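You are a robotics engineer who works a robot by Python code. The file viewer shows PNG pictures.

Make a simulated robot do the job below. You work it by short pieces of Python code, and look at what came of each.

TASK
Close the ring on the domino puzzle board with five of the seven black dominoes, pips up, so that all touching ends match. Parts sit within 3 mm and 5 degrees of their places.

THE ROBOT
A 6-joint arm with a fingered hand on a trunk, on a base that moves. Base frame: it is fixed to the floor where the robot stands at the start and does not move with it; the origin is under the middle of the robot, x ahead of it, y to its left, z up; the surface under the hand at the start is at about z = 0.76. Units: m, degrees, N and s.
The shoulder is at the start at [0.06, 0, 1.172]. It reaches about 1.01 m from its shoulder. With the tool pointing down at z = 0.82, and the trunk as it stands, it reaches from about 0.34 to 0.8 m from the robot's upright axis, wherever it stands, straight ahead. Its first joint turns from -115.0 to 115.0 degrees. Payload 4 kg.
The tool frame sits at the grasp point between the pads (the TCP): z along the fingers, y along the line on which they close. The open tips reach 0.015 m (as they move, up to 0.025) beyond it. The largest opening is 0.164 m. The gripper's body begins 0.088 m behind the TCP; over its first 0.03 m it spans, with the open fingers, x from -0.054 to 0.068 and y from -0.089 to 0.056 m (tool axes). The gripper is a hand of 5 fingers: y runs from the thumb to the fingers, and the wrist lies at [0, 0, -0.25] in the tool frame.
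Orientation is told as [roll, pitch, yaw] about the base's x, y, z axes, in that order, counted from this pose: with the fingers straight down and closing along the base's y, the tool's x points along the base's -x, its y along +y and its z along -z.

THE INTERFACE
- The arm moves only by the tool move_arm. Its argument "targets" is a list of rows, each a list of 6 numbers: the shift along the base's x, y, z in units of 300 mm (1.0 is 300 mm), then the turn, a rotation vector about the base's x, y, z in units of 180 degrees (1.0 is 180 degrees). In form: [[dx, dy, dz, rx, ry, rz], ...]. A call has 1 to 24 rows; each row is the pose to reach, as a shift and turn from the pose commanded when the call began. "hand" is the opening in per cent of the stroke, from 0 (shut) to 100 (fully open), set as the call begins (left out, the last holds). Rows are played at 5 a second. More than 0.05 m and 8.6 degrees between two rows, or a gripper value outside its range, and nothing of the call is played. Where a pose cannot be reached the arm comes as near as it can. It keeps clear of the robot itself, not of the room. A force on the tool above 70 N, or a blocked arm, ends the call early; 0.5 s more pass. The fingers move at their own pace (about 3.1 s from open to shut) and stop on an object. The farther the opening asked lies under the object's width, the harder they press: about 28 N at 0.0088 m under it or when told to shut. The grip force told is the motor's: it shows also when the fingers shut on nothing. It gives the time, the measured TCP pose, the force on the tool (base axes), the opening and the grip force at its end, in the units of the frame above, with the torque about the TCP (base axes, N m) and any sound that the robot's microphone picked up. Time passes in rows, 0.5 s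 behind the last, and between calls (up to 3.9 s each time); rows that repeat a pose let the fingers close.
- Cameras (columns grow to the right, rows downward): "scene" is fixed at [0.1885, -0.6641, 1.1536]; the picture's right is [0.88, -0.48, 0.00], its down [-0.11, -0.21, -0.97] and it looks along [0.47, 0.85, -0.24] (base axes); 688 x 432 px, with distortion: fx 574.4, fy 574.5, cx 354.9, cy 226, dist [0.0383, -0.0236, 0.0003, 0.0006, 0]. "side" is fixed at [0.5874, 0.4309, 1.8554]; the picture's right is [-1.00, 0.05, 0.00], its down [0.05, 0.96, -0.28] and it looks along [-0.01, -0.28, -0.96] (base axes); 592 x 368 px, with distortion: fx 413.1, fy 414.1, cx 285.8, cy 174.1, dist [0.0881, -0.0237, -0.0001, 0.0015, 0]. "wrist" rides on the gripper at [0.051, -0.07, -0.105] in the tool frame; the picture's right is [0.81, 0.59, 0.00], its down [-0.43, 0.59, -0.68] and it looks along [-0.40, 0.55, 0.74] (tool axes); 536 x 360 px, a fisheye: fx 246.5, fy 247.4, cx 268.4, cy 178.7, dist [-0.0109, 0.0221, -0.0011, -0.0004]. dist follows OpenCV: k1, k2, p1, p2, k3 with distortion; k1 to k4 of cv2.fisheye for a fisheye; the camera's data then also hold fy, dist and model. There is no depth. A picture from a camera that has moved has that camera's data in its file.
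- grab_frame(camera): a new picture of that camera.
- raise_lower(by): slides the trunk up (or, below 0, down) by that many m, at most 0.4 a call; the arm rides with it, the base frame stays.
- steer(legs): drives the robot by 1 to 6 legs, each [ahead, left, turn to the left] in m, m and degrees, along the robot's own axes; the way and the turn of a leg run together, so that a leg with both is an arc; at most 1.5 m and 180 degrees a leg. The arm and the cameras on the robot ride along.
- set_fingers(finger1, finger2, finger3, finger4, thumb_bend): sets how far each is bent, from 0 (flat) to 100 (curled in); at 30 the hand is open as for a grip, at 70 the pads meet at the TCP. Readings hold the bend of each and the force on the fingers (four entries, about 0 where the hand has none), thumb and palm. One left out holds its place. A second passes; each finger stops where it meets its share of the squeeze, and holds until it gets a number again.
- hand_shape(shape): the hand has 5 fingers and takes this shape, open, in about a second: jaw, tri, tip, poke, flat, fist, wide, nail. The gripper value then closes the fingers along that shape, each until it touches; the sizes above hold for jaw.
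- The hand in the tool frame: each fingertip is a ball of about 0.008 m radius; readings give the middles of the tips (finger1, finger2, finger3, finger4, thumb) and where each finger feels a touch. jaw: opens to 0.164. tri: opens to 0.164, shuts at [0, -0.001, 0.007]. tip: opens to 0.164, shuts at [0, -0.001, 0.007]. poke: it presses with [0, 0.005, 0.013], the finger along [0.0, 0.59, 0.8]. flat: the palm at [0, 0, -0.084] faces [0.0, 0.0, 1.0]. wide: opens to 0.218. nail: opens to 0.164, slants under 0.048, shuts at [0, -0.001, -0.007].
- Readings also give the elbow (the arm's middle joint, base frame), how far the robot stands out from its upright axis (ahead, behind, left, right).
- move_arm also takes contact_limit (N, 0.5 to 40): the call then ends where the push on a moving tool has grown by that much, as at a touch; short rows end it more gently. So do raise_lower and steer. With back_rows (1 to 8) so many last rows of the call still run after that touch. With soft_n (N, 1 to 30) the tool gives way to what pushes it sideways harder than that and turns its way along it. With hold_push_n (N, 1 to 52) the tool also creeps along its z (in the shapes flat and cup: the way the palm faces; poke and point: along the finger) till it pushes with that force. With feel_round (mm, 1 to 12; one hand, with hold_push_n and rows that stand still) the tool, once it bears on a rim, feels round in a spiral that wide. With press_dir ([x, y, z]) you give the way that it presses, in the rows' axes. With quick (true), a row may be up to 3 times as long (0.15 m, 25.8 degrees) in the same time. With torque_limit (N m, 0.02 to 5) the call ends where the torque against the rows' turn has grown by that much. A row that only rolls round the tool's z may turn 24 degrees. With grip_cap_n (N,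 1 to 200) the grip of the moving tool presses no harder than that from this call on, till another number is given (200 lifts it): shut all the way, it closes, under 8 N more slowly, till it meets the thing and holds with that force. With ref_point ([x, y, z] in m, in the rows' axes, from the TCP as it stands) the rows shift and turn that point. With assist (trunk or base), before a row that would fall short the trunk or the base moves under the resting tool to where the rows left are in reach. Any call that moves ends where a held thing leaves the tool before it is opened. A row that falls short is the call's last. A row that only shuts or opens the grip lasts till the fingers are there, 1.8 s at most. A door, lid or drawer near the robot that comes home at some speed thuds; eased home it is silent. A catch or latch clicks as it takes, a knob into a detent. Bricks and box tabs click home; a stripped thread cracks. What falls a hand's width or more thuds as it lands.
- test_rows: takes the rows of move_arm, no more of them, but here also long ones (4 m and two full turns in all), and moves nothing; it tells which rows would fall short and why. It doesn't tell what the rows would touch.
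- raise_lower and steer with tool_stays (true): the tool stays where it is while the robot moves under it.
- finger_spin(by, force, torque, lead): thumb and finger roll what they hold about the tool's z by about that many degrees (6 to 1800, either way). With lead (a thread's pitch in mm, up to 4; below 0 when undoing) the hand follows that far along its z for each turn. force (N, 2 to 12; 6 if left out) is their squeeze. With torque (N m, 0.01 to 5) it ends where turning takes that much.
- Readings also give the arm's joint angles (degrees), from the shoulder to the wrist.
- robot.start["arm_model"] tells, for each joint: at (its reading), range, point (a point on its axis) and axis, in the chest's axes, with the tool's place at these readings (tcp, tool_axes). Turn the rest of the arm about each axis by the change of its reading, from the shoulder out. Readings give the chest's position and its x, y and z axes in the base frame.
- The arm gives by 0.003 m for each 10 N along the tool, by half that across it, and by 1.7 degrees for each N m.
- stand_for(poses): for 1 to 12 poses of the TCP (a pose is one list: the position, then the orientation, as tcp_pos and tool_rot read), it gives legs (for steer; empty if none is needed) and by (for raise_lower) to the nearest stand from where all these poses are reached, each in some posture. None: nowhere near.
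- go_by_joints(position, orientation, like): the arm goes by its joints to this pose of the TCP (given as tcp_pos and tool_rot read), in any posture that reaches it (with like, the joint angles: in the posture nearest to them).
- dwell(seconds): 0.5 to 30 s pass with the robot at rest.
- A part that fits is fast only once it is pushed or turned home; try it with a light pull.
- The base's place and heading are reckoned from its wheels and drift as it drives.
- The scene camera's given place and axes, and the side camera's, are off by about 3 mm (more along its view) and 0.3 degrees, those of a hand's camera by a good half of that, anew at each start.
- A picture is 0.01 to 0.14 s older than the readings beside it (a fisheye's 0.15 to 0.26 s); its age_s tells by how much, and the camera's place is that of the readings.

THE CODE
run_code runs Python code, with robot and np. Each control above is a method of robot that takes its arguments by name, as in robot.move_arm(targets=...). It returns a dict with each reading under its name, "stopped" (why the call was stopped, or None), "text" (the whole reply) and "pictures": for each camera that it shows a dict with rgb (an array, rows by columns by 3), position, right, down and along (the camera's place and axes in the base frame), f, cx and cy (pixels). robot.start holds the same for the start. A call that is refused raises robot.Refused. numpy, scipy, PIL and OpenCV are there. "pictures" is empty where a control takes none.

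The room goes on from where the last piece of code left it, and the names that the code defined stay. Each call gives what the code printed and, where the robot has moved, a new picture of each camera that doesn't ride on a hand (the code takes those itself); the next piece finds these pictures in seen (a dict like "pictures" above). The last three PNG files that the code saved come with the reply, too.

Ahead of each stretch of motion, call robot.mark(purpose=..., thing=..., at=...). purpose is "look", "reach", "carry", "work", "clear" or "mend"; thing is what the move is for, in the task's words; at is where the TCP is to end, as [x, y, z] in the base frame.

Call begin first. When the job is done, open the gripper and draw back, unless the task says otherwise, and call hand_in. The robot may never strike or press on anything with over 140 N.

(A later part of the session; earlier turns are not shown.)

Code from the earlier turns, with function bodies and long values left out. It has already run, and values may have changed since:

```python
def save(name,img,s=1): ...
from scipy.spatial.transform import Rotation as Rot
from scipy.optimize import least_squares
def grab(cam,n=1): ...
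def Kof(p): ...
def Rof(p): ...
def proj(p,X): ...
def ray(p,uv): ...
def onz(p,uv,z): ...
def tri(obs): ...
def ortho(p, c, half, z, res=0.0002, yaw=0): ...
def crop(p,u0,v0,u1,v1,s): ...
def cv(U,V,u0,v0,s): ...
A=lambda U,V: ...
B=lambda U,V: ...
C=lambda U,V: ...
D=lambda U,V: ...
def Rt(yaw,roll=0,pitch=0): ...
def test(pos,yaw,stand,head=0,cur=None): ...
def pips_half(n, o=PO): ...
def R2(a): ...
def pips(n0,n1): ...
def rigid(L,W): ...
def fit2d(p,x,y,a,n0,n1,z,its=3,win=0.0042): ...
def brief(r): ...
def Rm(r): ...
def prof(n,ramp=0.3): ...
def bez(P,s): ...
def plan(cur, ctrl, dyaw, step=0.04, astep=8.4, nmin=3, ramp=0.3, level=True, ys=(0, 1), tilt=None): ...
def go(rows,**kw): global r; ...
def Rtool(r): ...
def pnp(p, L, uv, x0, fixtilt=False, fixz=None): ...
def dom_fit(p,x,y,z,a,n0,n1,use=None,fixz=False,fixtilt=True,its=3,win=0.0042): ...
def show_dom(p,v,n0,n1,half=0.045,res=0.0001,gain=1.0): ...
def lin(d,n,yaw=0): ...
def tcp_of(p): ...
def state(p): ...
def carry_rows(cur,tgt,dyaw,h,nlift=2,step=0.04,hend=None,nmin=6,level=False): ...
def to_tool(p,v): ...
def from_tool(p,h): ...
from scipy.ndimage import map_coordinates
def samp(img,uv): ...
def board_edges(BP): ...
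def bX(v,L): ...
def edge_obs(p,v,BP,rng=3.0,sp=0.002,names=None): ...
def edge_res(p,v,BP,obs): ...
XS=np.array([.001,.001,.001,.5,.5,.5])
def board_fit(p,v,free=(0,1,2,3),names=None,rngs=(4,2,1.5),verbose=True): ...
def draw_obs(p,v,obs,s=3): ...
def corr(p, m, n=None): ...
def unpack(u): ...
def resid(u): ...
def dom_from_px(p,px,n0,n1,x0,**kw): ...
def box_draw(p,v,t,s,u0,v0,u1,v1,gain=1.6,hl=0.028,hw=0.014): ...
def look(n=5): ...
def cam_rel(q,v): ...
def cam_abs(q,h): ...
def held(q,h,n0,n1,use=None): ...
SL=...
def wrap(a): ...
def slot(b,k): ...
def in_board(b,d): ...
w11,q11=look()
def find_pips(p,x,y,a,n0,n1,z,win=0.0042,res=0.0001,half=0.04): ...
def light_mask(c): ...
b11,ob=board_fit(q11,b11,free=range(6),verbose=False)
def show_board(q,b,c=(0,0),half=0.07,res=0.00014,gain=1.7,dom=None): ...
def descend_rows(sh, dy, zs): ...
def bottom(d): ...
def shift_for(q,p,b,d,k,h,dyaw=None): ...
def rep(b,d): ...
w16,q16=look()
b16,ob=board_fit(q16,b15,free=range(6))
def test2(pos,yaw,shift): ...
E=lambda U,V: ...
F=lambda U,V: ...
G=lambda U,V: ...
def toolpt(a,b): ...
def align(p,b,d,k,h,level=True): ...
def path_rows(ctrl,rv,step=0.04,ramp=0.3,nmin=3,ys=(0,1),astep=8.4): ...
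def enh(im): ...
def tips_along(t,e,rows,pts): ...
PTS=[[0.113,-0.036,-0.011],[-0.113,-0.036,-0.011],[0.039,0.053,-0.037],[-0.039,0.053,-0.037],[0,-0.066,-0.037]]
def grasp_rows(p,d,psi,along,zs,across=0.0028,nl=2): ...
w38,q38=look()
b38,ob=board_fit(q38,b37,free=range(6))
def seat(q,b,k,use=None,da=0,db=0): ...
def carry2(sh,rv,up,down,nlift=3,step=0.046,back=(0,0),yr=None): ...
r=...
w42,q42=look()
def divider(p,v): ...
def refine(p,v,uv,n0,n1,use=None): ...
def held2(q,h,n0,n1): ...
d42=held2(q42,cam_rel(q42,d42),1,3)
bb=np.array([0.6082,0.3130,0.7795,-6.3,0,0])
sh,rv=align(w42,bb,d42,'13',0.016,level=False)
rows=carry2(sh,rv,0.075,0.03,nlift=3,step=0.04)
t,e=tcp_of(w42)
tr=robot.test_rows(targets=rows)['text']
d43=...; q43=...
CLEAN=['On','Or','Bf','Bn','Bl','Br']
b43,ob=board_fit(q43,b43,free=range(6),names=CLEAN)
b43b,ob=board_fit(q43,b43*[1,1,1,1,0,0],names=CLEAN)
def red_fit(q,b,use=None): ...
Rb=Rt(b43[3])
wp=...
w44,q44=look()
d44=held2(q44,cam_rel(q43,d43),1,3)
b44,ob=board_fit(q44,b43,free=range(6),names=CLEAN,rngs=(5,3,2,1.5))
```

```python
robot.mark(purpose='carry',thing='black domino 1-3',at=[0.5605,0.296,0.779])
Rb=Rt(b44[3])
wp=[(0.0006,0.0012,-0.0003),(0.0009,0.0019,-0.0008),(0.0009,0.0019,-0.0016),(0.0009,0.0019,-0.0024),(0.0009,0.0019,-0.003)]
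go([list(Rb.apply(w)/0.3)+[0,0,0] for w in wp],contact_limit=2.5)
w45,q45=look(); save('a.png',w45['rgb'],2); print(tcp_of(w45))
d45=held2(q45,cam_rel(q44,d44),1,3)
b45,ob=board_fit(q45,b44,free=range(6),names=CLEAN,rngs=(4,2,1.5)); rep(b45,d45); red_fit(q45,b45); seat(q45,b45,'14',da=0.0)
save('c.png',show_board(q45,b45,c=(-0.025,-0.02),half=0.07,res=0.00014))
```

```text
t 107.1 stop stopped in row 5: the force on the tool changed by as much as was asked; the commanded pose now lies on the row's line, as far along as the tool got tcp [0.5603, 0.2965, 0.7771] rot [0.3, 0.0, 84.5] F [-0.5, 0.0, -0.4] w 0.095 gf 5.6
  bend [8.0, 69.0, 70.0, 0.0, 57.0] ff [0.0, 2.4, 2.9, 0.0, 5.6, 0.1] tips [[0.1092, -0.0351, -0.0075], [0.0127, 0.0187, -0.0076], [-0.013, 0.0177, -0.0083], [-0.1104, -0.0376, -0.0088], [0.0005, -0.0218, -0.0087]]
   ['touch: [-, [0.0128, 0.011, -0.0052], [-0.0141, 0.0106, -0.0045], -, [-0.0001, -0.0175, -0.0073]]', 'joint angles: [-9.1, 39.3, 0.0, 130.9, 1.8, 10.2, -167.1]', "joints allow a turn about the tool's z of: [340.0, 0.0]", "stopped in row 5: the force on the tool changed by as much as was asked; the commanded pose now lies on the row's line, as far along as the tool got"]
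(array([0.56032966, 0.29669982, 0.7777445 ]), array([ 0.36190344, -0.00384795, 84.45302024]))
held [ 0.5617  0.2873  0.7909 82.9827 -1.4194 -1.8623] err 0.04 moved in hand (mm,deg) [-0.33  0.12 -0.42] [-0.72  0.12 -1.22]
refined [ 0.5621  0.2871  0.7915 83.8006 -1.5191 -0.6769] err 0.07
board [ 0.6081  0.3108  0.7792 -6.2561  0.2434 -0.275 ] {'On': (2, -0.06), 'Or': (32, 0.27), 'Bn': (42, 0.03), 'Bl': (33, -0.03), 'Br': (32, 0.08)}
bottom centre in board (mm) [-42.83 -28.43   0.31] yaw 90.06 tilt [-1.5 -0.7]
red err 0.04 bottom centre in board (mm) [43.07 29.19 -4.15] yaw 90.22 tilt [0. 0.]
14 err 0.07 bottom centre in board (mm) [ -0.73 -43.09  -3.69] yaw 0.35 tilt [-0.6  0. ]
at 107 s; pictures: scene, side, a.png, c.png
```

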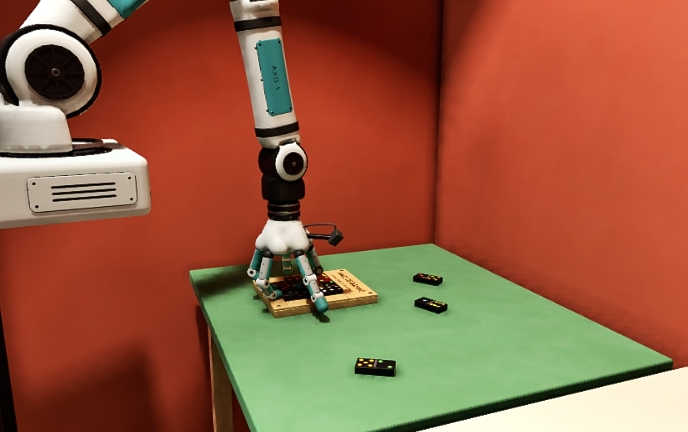

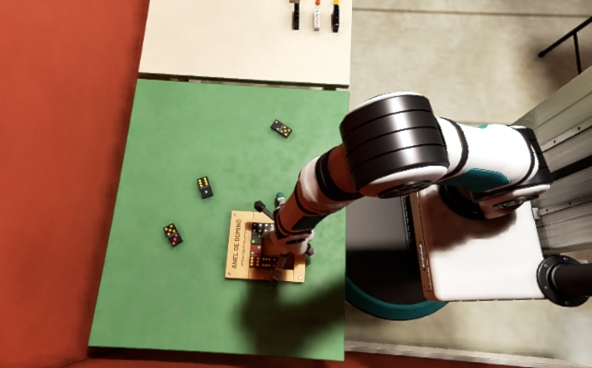

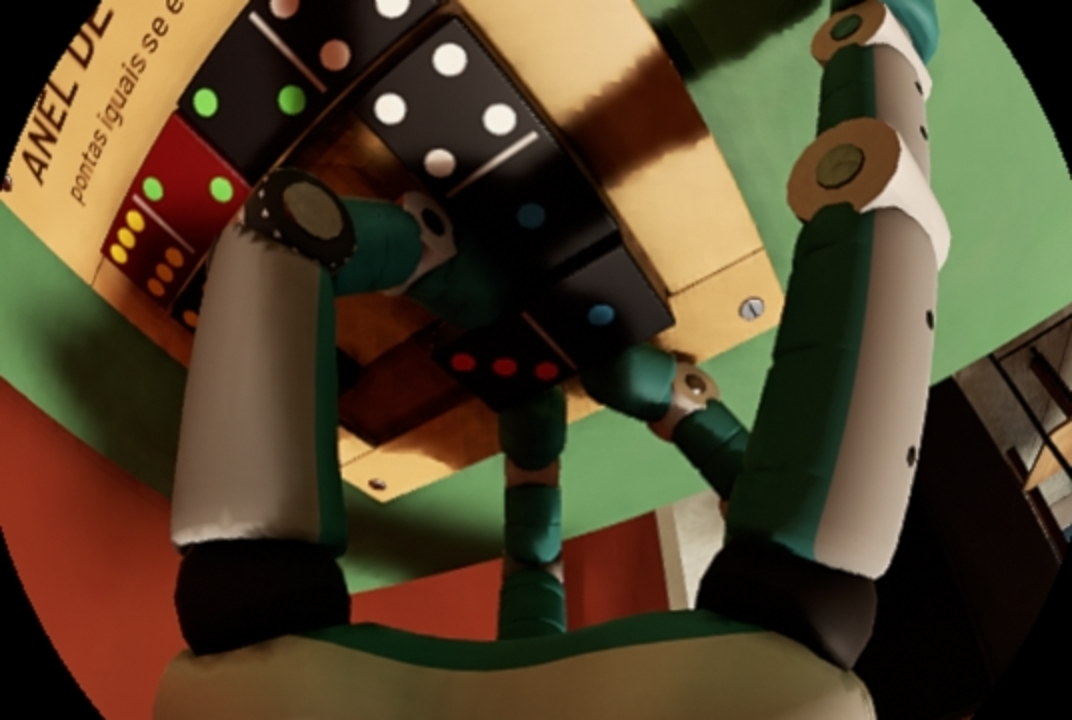

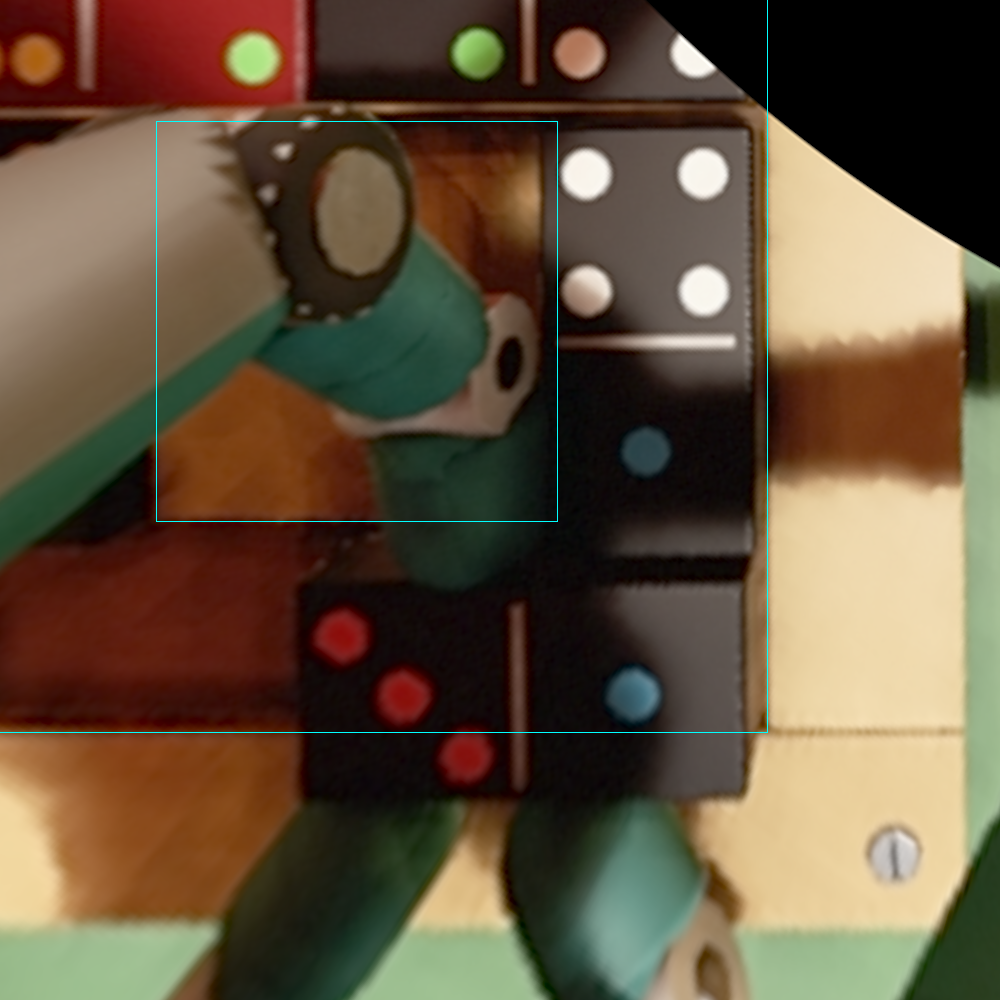

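```python
robot.mark(purpose='clear',thing='black domino 1-3',at=[0.560,0.297,0.803])
go([[0,0,z/0.3,0,0,0] for z in (0.0001,0.0003,0.0006,0.002,0.008,0.017,0.025)],hand=22)
w46,q46=look(); save('a.png',w46['rgb'],2); print(tcp_of(w46))
b46,ob=board_fit(q46,b45,free=range(6),names=CLEAN,rngs=(5,3,2,1.5))
SL['13']=(-0.0428,-0.0286,90)
X=bX(b46,[-0.0428,-0.0286,0.009])[0]
save('b.png',show_dom(q46,[*X,b46[3]+90],1,3,gain=2))
s1=grab('scene',6); save('c.png',crop(s1,235,235,385,325,8))
seat(q46,b46,'14')
```

```text
t 109.6 stop None tcp [0.5625, 0.2975, 0.8034] rot [0.3, 0.0, 84.5] F [0.8, 0.2, 0.0] w 0.0364 gf 0.0
  bend [0.0, 66.0, 66.0, 0.0, 55.0] ff [0.1, 0.1, 0.1, 0.0, 0.0, 0.0] tips [[0.1122, -0.0363, -0.0101], [0.0162, 0.0202, -0.0073], [-0.0145, 0.02, -0.0066], [-0.1118, -0.0376, -0.0113], [0.0008, -0.0258, -0.0083]]
   ['joint angles: [-9.2, 34.7, 0.0, 132.3, 1.3, 13.3, -166.5]', "joints allow a turn about the tool's z of: [340.0, 0.0]"]
(array([0.56183716, 0.29837661, 0.80335976]), array([ 0.45185077,  0.0014814 , 84.38365846]))
board [ 0.6093  0.3115  0.7785 -6.2145  0.4086 -0.137 ] {'On': (1, 0.22), 'Or': (30, 0.16), 'Bf': (27, 0.12), 'Bn': (48, 0.13), 'Bl': (46, -0.1), 'Br': (36, 0.02)}
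14 err 0.08 bottom centre in board (mm) [ -0.49 -43.08  -3.26] yaw 0.32 tilt [-0.5  0.8]
at 110 s; pictures: scene, side, a.png, b.png, c.png
```

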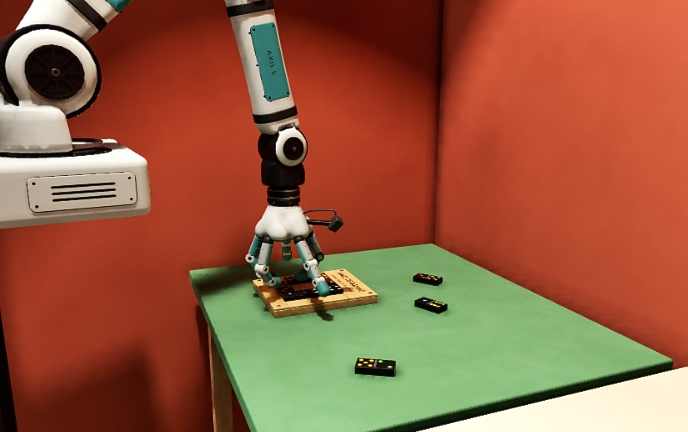

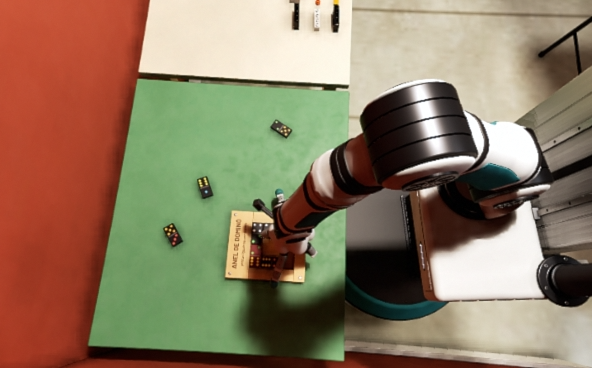

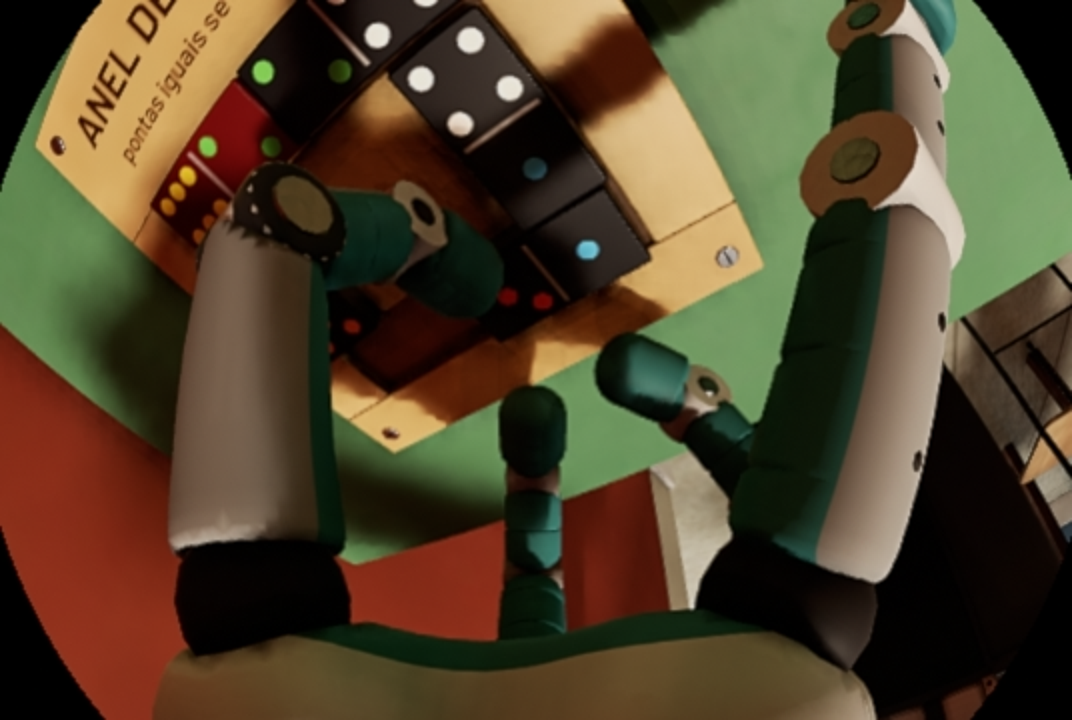

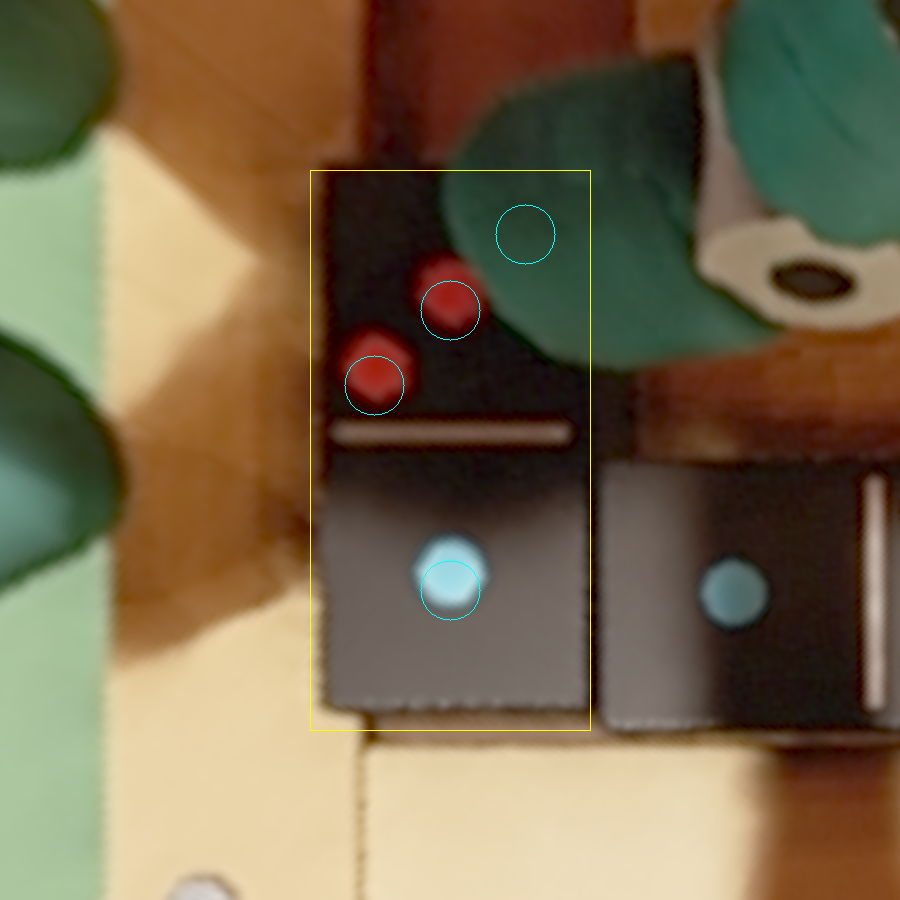

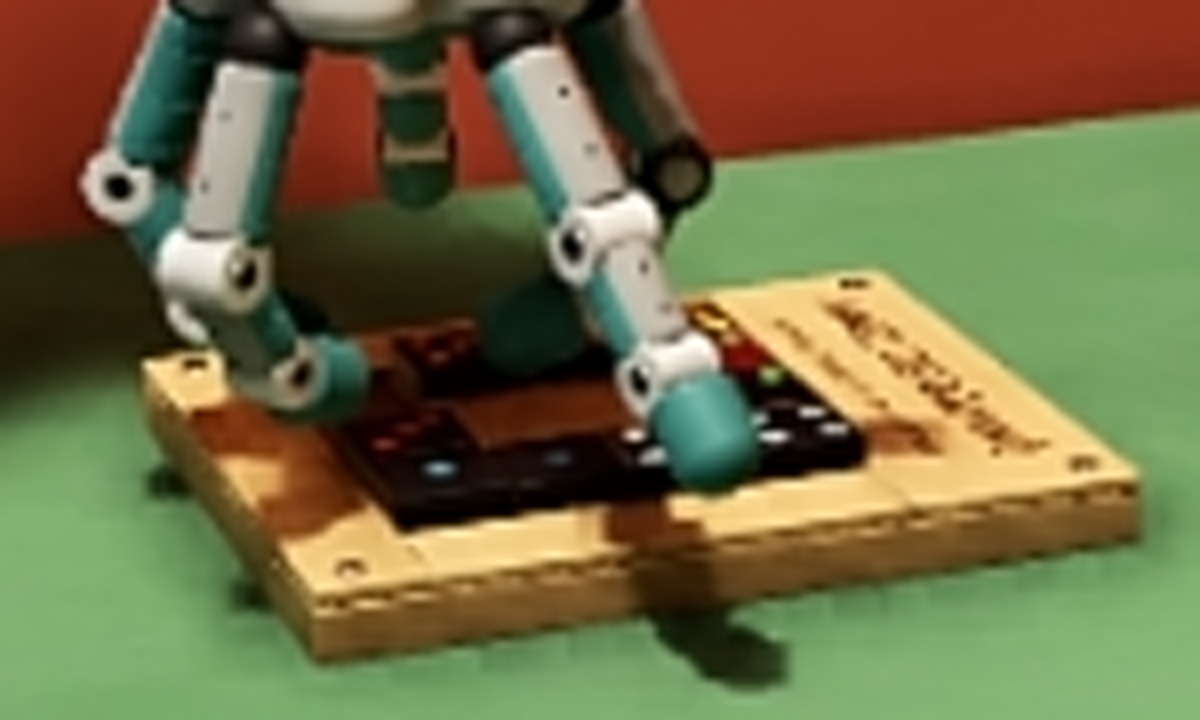

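```python
X=bX(b46,[-0.0428,-0.0269,0.009])[0]; d,e,_=dom_fit(q46,*X,b46[3]+90,1,3,use=[0,1,2]); rep(b46,d)
t,e=tcp_of(w46); tgt=np.array([0.8655,0.279,0.797]); sh=tgt-t
rv=(Rt(-61.0)*Rot.from_euler('xyz',e,degrees=True).inv()).as_rotvec()
rows=carry2(sh,rv,0.025,0.02,nlift=0,yr=0.22)
tr=robot.test_rows(targets=rows)['text']; print(len(rows),tr[:300]); P=tips_along(t,e,rows,PTS); print('lowest idle tip',np.round(P[:,:2,2].min(1)-0.009,3))
if tr.startswith('every'):
    robot.mark(purpose='reach',thing='black domino 3-5',at=[0.866,0.279,0.762])
    go(rows,hand=24)
    w47,q47=look(); save('a.png',w47['rgb'],2); print(tcp_of(w47))
    save('b.png',show_dom(q47,[0.869,0.2686,0.774,-61.1],3,5,gain=1.6))
```

```text
bottom centre in board (mm) [-42.64 -27.03  -3.23] yaw 89.78 tilt [0. 0.]
21 every row is in reach
fingertips at the last pose, as now bent (base frame): [[0.778, 0.357, 0.807], [0.876, 0.302, 0.804], [0.891, 0.275, 0.804], [0.888, 0.162, 0.809], [0.842, 0.265, 0.805]]
lowest idle tip [0.806 0.808 0.812 0.815 0.818 0.821 0.823 0.824 0.824 0.824 0.823 0.822 0.82  0.817 0.815 0.811 0.808 0.804 0.802 0.8   0.799]
t 114.3 stop None tcp [0.8647, 0.2765, 0.7972] rot [-0.6, -0.2, -60.9] F [-0.3, -1.3, -0.1] w 0.0385 gf 0.0
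  bend [0.0, 65.0, 66.0, 0.0, 54.0] ff [0.0, 0.1, 0.1, 0.0, 0.0, 0.0] tips [[0.1112, -0.0363, -0.0087], [0.0164, 0.0219, -0.0078], [-0.0158, 0.0211, -0.0075], [-0.1132, -0.0369, -0.011], [0.0, -0.0272, -0.0077]]
   ['joint angles: [-3.6, 64.2, 0.0, 67.9, -0.6, 48.3, -25.0]', "joints allow a turn about the tool's z of: [190.0, -140.0]"]
(array([0.8645732 , 0.27639473, 0.79613682]), array([ -0.63184448,  -0.11799038, -61.08120428]))
at 114 s; pictures: scene, side, a.png, b.png
```

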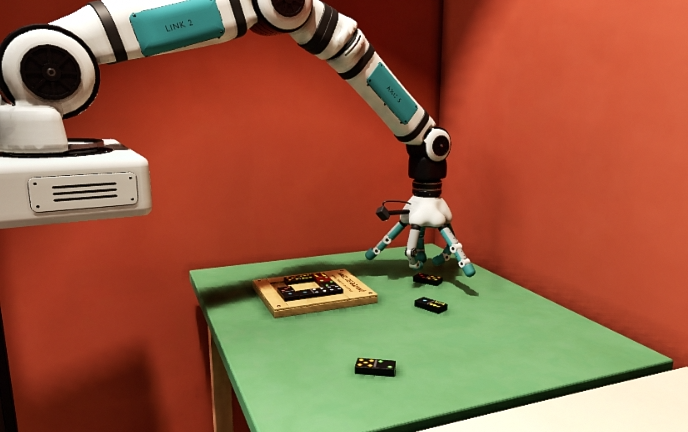

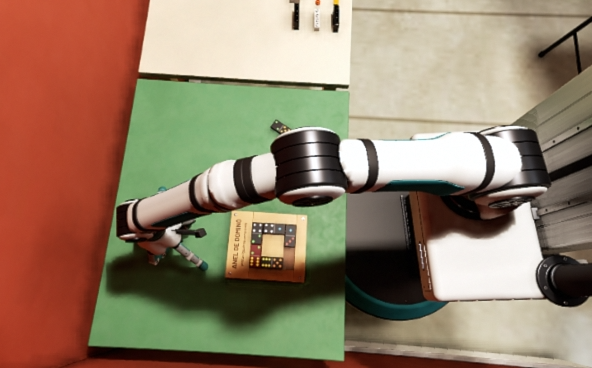

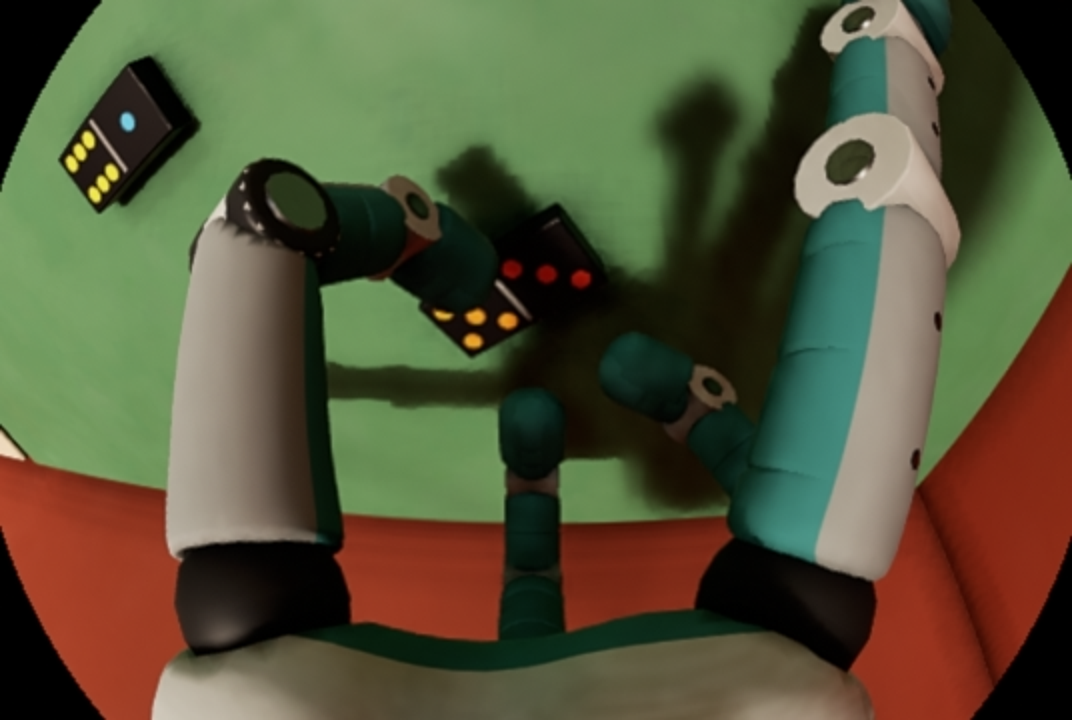

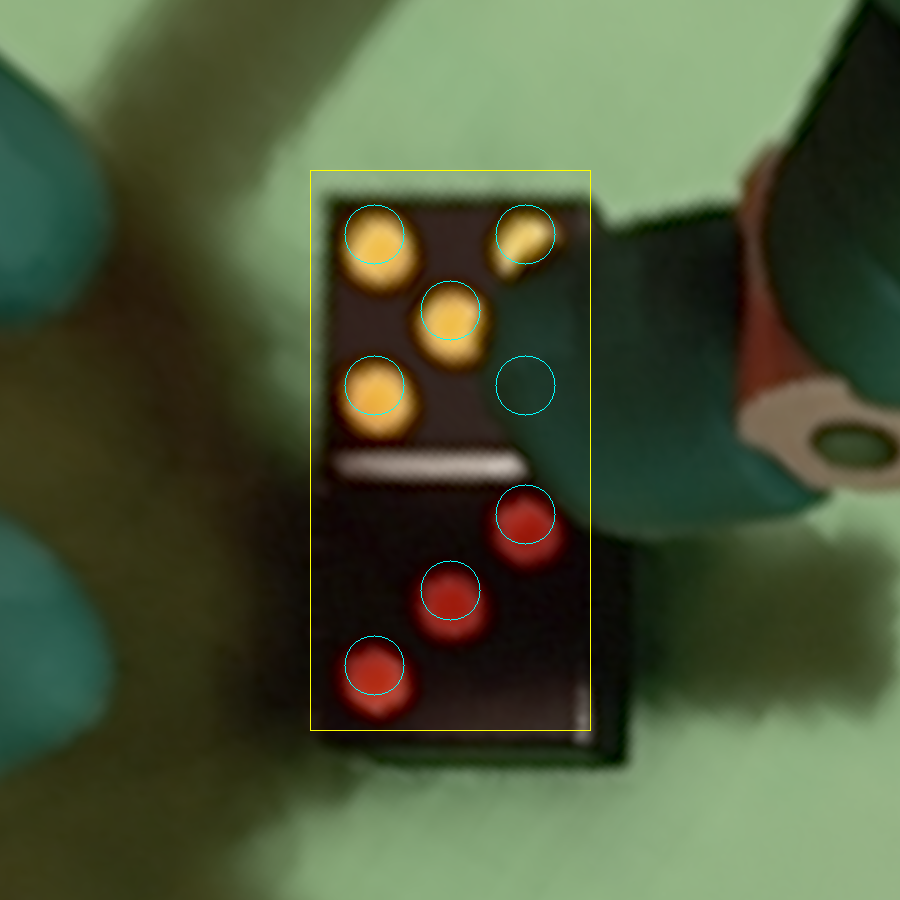

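```python
d47,e,_=dom_fit(q47,0.8682,0.2698,0.774,-61.1,3,5,use=[0,1,2,4,6,7]); print(np.round(d47,4),e)
rows=grasp_rows(w47,d47,d47[3],-0.010,[0.030,0.025,0.020,0.015,0.010,0.006,0.003,0.001,-0.001,-0.003],across=0.0026,nl=2)
t,e=tcp_of(w47); lev=(Rt(e[2])*Rot.from_euler('xyz',e,degrees=True).inv()).as_rotvec()/np.pi
for k,q in enumerate(rows): q[3]=lev[0]*min(1,(k+1)/2); q[4]=lev[1]*min(1,(k+1)/2)
go(rows,contact_limit=2.5)
w48,q48=look(); save('a.png',w48['rgb'],2); print(tcp_of(w48))
d48,e,_=dom_fit(q48,*d47[:4],3,5); print(np.round(d48,4),e,np.round(to_tool(w48,d48)[0]*1000,1))
```

```text
[  0.8681   0.2699   0.7738 -61.6364   0.       0.    ] 0.08702632562057018
goal [0.8657 0.2799] dxy [1.1 3.5] dyaw -0.56 height 0.0342
t 116.6 stop None tcp [0.8664, 0.2807, 0.7614] rot [0.3, -0.2, -61.4] F [-0.1, -0.4, 0.5] w 0.0384 gf 0.1
  bend [0.0, 66.0, 66.0, 0.0, 54.0] ff [0.1, 0.5, 0.2, 0.0, 0.1, 0.1] tips [[0.1112, -0.0363, -0.0087], [0.0164, 0.0219, -0.0078], [-0.0158, 0.0211, -0.0075], [-0.1132, -0.0369, -0.011], [0.0, -0.0272, -0.0077]]
   ['touch: [-, [0.0159, 0.0203, -0.0004], -, -, -]', 'joint angles: [-3.7, 68.3, 0.0, 66.0, 0.0, 45.3, -24.8]', "joints allow a turn about the tool's z of: [190.0, -140.0]"]
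(array([0.86750267, 0.2814438 , 0.76060445]), array([  0.23601795,  -0.02236187, -61.4592035 ]))
[  0.8699   0.2711   0.7734 -61.2863   0.       0.    ] 0.10214993956893978 [10.2 -2.8 12.8]
at 117 s; pictures: scene, side, a.png
```

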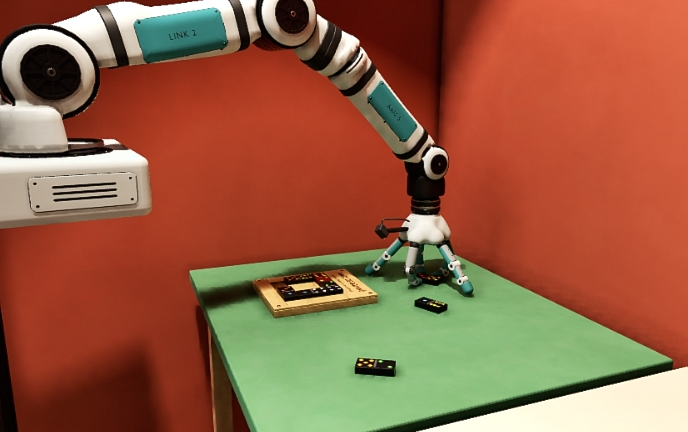

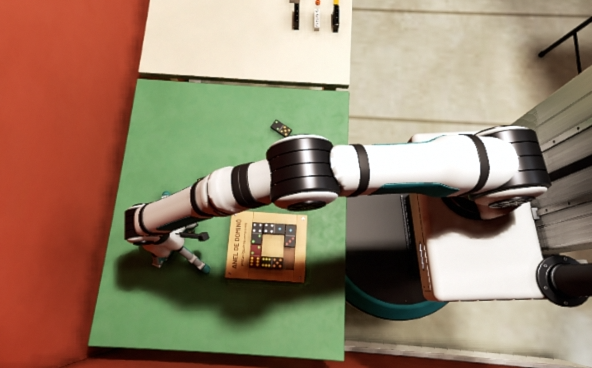

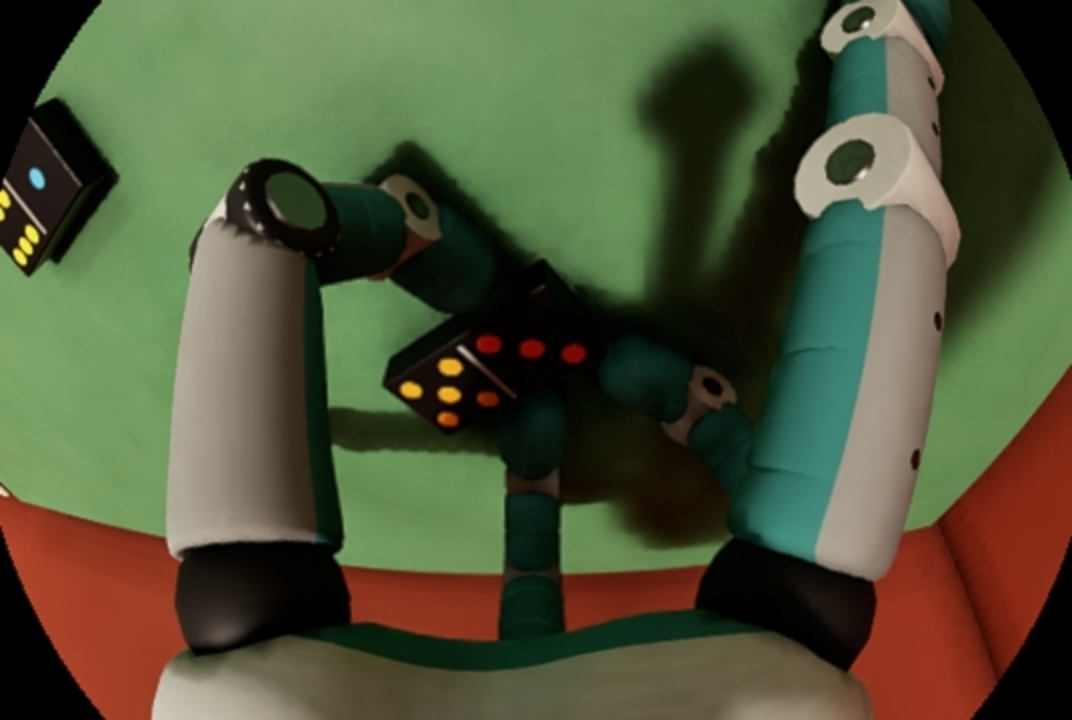

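```python
go([[0,0,0.0001/0.3,0,0,0]]*5,hand=14,grip_cap_n=6)
w49,q49=look()
d49,e,_=dom_fit(q49,*d48[:4],3,5,fixtilt=False); print(np.round(d49,4),e,np.round(to_tool(w49,d49)[0]*1000,1))
if r['gripper_force']>4 and min(r['finger forces'][1:3])>1:
    r=robot.set_fingers(finger1=0,finger4=0); brief(r)
w50,q50=look(); save('a.png',w50['rgb'],2); d50,_=held(q50,cam_rel(q49,d49),3,5); print(tcp_of(w50),np.round(to_tool(w50,d50)[0]*1000,1))
bb=np.array([0.6088,0.3110,0.7795,-6.25,0,0])
SL['35']=(-0.0432,0.0303,90)
sh,rv=align(w50,bb,d50,'35',0.0135,level=False); print(sh,np.degrees(rv))
rows=carry2(sh,rv,0.075,0.03,nlift=2,step=0.04)
t,e=tcp_of(w50); print(len(rows),np.round(np.array(rows)[:,:3]*0.3+t,3).tolist())
print(robot.test_rows(targets=rows)['text'])
```

```text
t 118.1 stop None tcp [0.8665, 0.2813, 0.7607] rot [0.1, -0.1, -61.5] F [-1.0, 0.7, 4.8] w 0.0303 gf 5.8
  bend [11.0, 69.0, 69.0, 11.0, 57.0] ff [3.5, 2.4, 2.2, 2.2, 4.2, 0.0] tips [[0.1058, -0.0352, -0.0055], [0.0134, 0.0182, -0.0075], [-0.0133, 0.0176, -0.0087], [-0.1065, -0.0355, -0.0052], [-0.0004, -0.0221, -0.008]]
   ['mean force: [-0.24, 0.08, 2.89]', 'touch: [[0.1056, -0.0349, 0.001], [0.012, 0.011, -0.0058], [-0.0131, 0.0113, -0.0059], [-0.1061, -0.0347, 0.0017], [0.0, -0.0174, -0.0082]]', 'joint angles: [-3.7, 68.3, 0.0, 65.7, 0.0, 45.8, -24.8]', "joints allow a turn about the tool's z of: [190.0, -140.0]"]
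[  0.8695   0.2711   0.7765 -61.9464  -0.3983   0.8942] 0.08888338058647503 [ 9.7 -2.5 14.2]
t 119.0 stop None tcp [0.8666, 0.2816, 0.761] rot [0.2, -0.3, -61.4] F [0.5, -0.5, 1.4] w 0.0953 gf 5.7
  bend [8.0, 69.0, 69.0, 9.0, 57.0] ff [0.7, 2.6, 3.2, 0.5, 4.6, 0.1] tips [[0.1106, -0.035, -0.0072], [0.0134, 0.0182, -0.0075], [-0.0133, 0.0176, -0.0087], [-0.1085, -0.0348, -0.0066], [-0.0004, -0.0221, -0.008]]
   ['mean force: [-0.38, 0.3, 3.26]', 'touch: [[0.1104, -0.0355, -0.0011], [0.0128, 0.0123, -0.0054], [-0.0131, 0.0125, -0.0036], [-0.1094, -0.0348, 0.0006], [-0.0002, -0.0167, -0.0084]]', 'joint angles: [-3.8, 68.3, 0.0, 66.0, -0.2, 45.3, -24.6]']
held [  0.8692   0.2708   0.7735 -61.9185  -0.5857   0.2108] err 0.08 moved in hand (mm,deg) [-0.05  0.01 -0.1 ] [-0.02 -0.38 -0.44]
(array([0.86690132, 0.28055457, 0.7594205 ]), array([  0.19319086,  -0.20826938, -61.43694385])) [ 9.7 -2.5 14.1]
[-0.30141543  0.05598621  0.0317586 ] [  0.           0.         145.66847057]
22 [[0.867, 0.281, 0.762], [0.866, 0.281, 0.768], [0.863, 0.281, 0.778], [0.856, 0.283, 0.788], [0.844, 0.285, 0.798], [0.829, 0.288, 0.806], [0.81, 0.291, 0.813], [0.789, 0.295, 0.818], [0.766, 0.299, 0.821], [0.741, 0.304, 0.823], [0.716, 0.309, 0.824], [0.691, 0.313, 0.823], [0.667, 0.318, 0.822], [0.644, 0.322, 0.82], [0.622, 0.326, 0.817], [0.604, 0.329, 0.813], [0.588, 0.332, 0.808], [0.576, 0.335, 0.804], [0.569, 0.336, 0.799], [0.566, 0.336, 0.795], [0.566, 0.337, 0.792], [0.565, 0.337, 0.791]]
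every row is in reach
fingertips at the last pose, as now bent (base frame): [[0.589, 0.224, 0.799], [0.546, 0.326, 0.8], [0.548, 0.352, 0.8], [0.61, 0.442, 0.799], [0.587, 0.335, 0.8]]
at 119 s; pictures: scene, side, a.png
```

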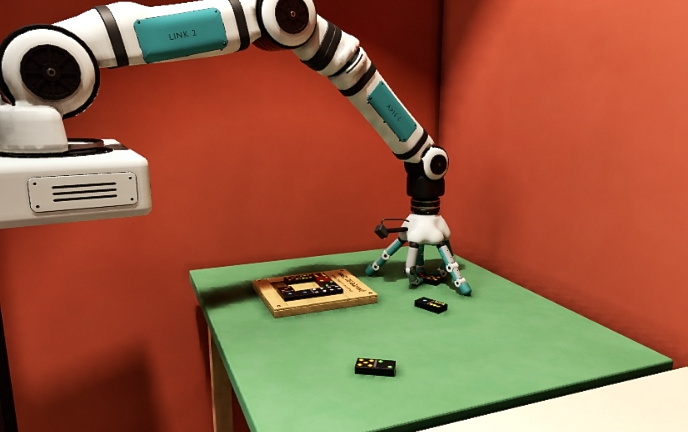

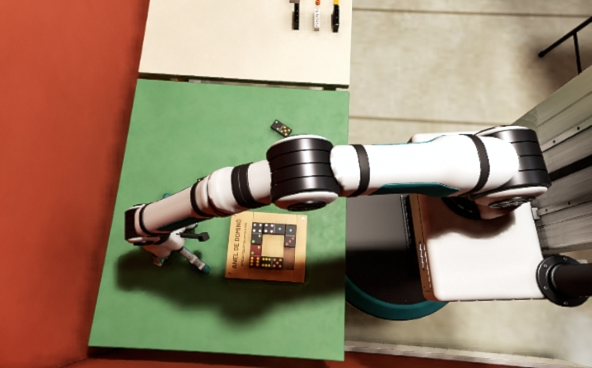

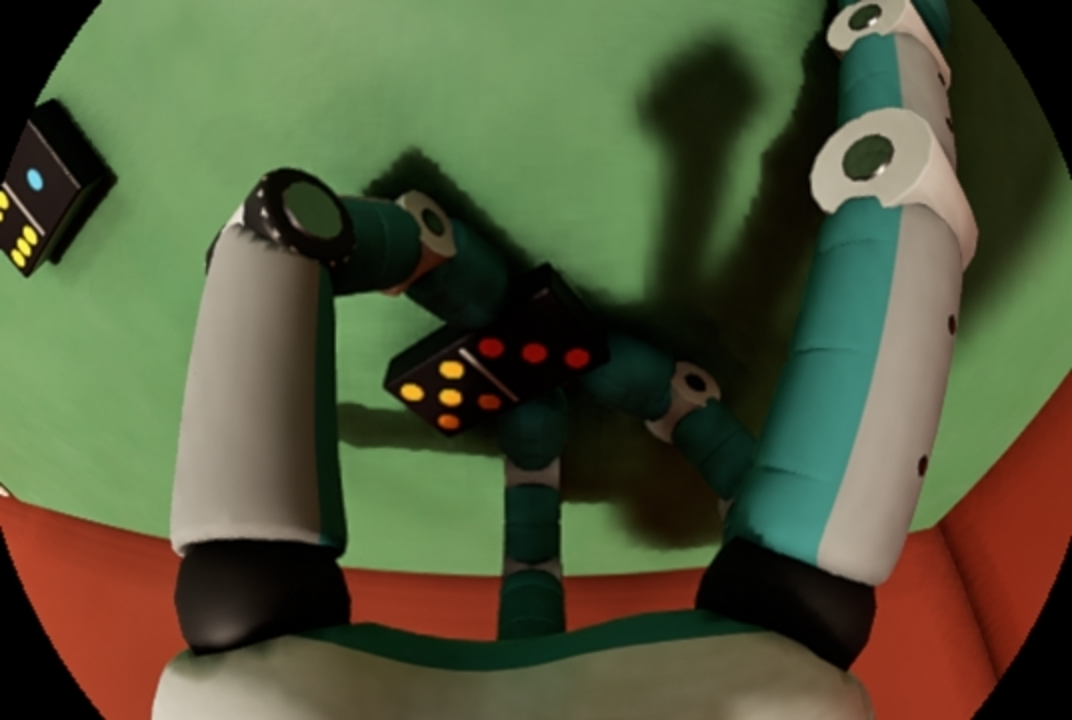

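```python
sh,rv=align(w50,bb,d50,'35',0.015,level=False)
rows=carry2(sh,rv,0.075,0.03,nlift=2,step=0.04)
robot.mark(purpose='carry',thing='black domino 3-5',at=[0.566,0.335,0.779])
go(rows)
w51,q51=look(); save('a.png',w51['rgb'],2); print(tcp_of(w51))
d51,_=held(q51,cam_rel(q50,d50),3,5)
b51,ob=board_fit(q51,bb,rngs=(7,4,2,1.5),names=CLEAN); rep(b51,d51); b51,ob=board_fit(q51,b51,free=range(6),names=CLEAN); rep(b51,d51)
save('b.png',draw_obs(q51,b51,ob,2.5)); save('c.png',show_board(q51,b51,c=(-0.02,0.02),half=0.075,res=0.00015))
```

```text
t 123.7 stop None tcp [0.5658, 0.3379, 0.7917] rot [0.5, 0.0, 84.1] F [1.0, 0.6, 0.6] w 0.0939 gf 4.7
  bend [9.0, 69.0, 69.0, 2.0, 57.0] ff [0.0, 2.3, 2.4, 0.0, 4.3, 0.1] tips [[0.1076, -0.0359, -0.006], [0.0134, 0.0182, -0.0075], [-0.0133, 0.0176, -0.0087], [-0.1102, -0.0358, -0.0089], [-0.0004, -0.0221, -0.008]]
   ['touch: [-, [0.0129, 0.0103, -0.0068], [-0.013, 0.0106, -0.0064], -, [-0.0001, -0.0171, -0.008]]', 'joint angles: [-15.3, 37.4, 0.0, 129.6, 0.9, 13.3, -159.6]', "joints allow a turn about the tool's z of: [330.0, -10.0]"]
(array([0.56459571, 0.33854196, 0.79321898]), array([ 0.39361459,  0.07820394, 84.02389316]))
held [ 0.5682  0.348   0.8073 83.5876 -0.4137  0.6697] err 0.05 moved in hand (mm,deg) [ 0.01  0.09 -0.02] [ 0.04 -0.03  0.17]
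board [ 0.6081  0.3122  0.7783 -4.3076  0.      0.    ] {'Or': (12, 0.16), 'Bf': (4, 0.56), 'Bn': (27, 0.03), 'Bl': (31, -0.06), 'Br': (2, 0.82)}
bottom centre in board (mm) [-42.39  32.58  16.68] yaw 87.9 tilt [-0.4  0.7]
board [ 0.6122  0.3135  0.7802 -3.4529 -1.7831  1.464 ] {'Or': (11, 0.07), 'Bf': (4, 0.34), 'Bn': (26, 0.04), 'Bl': (33, 0.01)}
bottom centre in board (mm) [-46.21  31.18  14.57] yaw 87.04 tilt [-0.4  0.7]
at 124 s; pictures: scene, side, a.png, b.png, c.png
```

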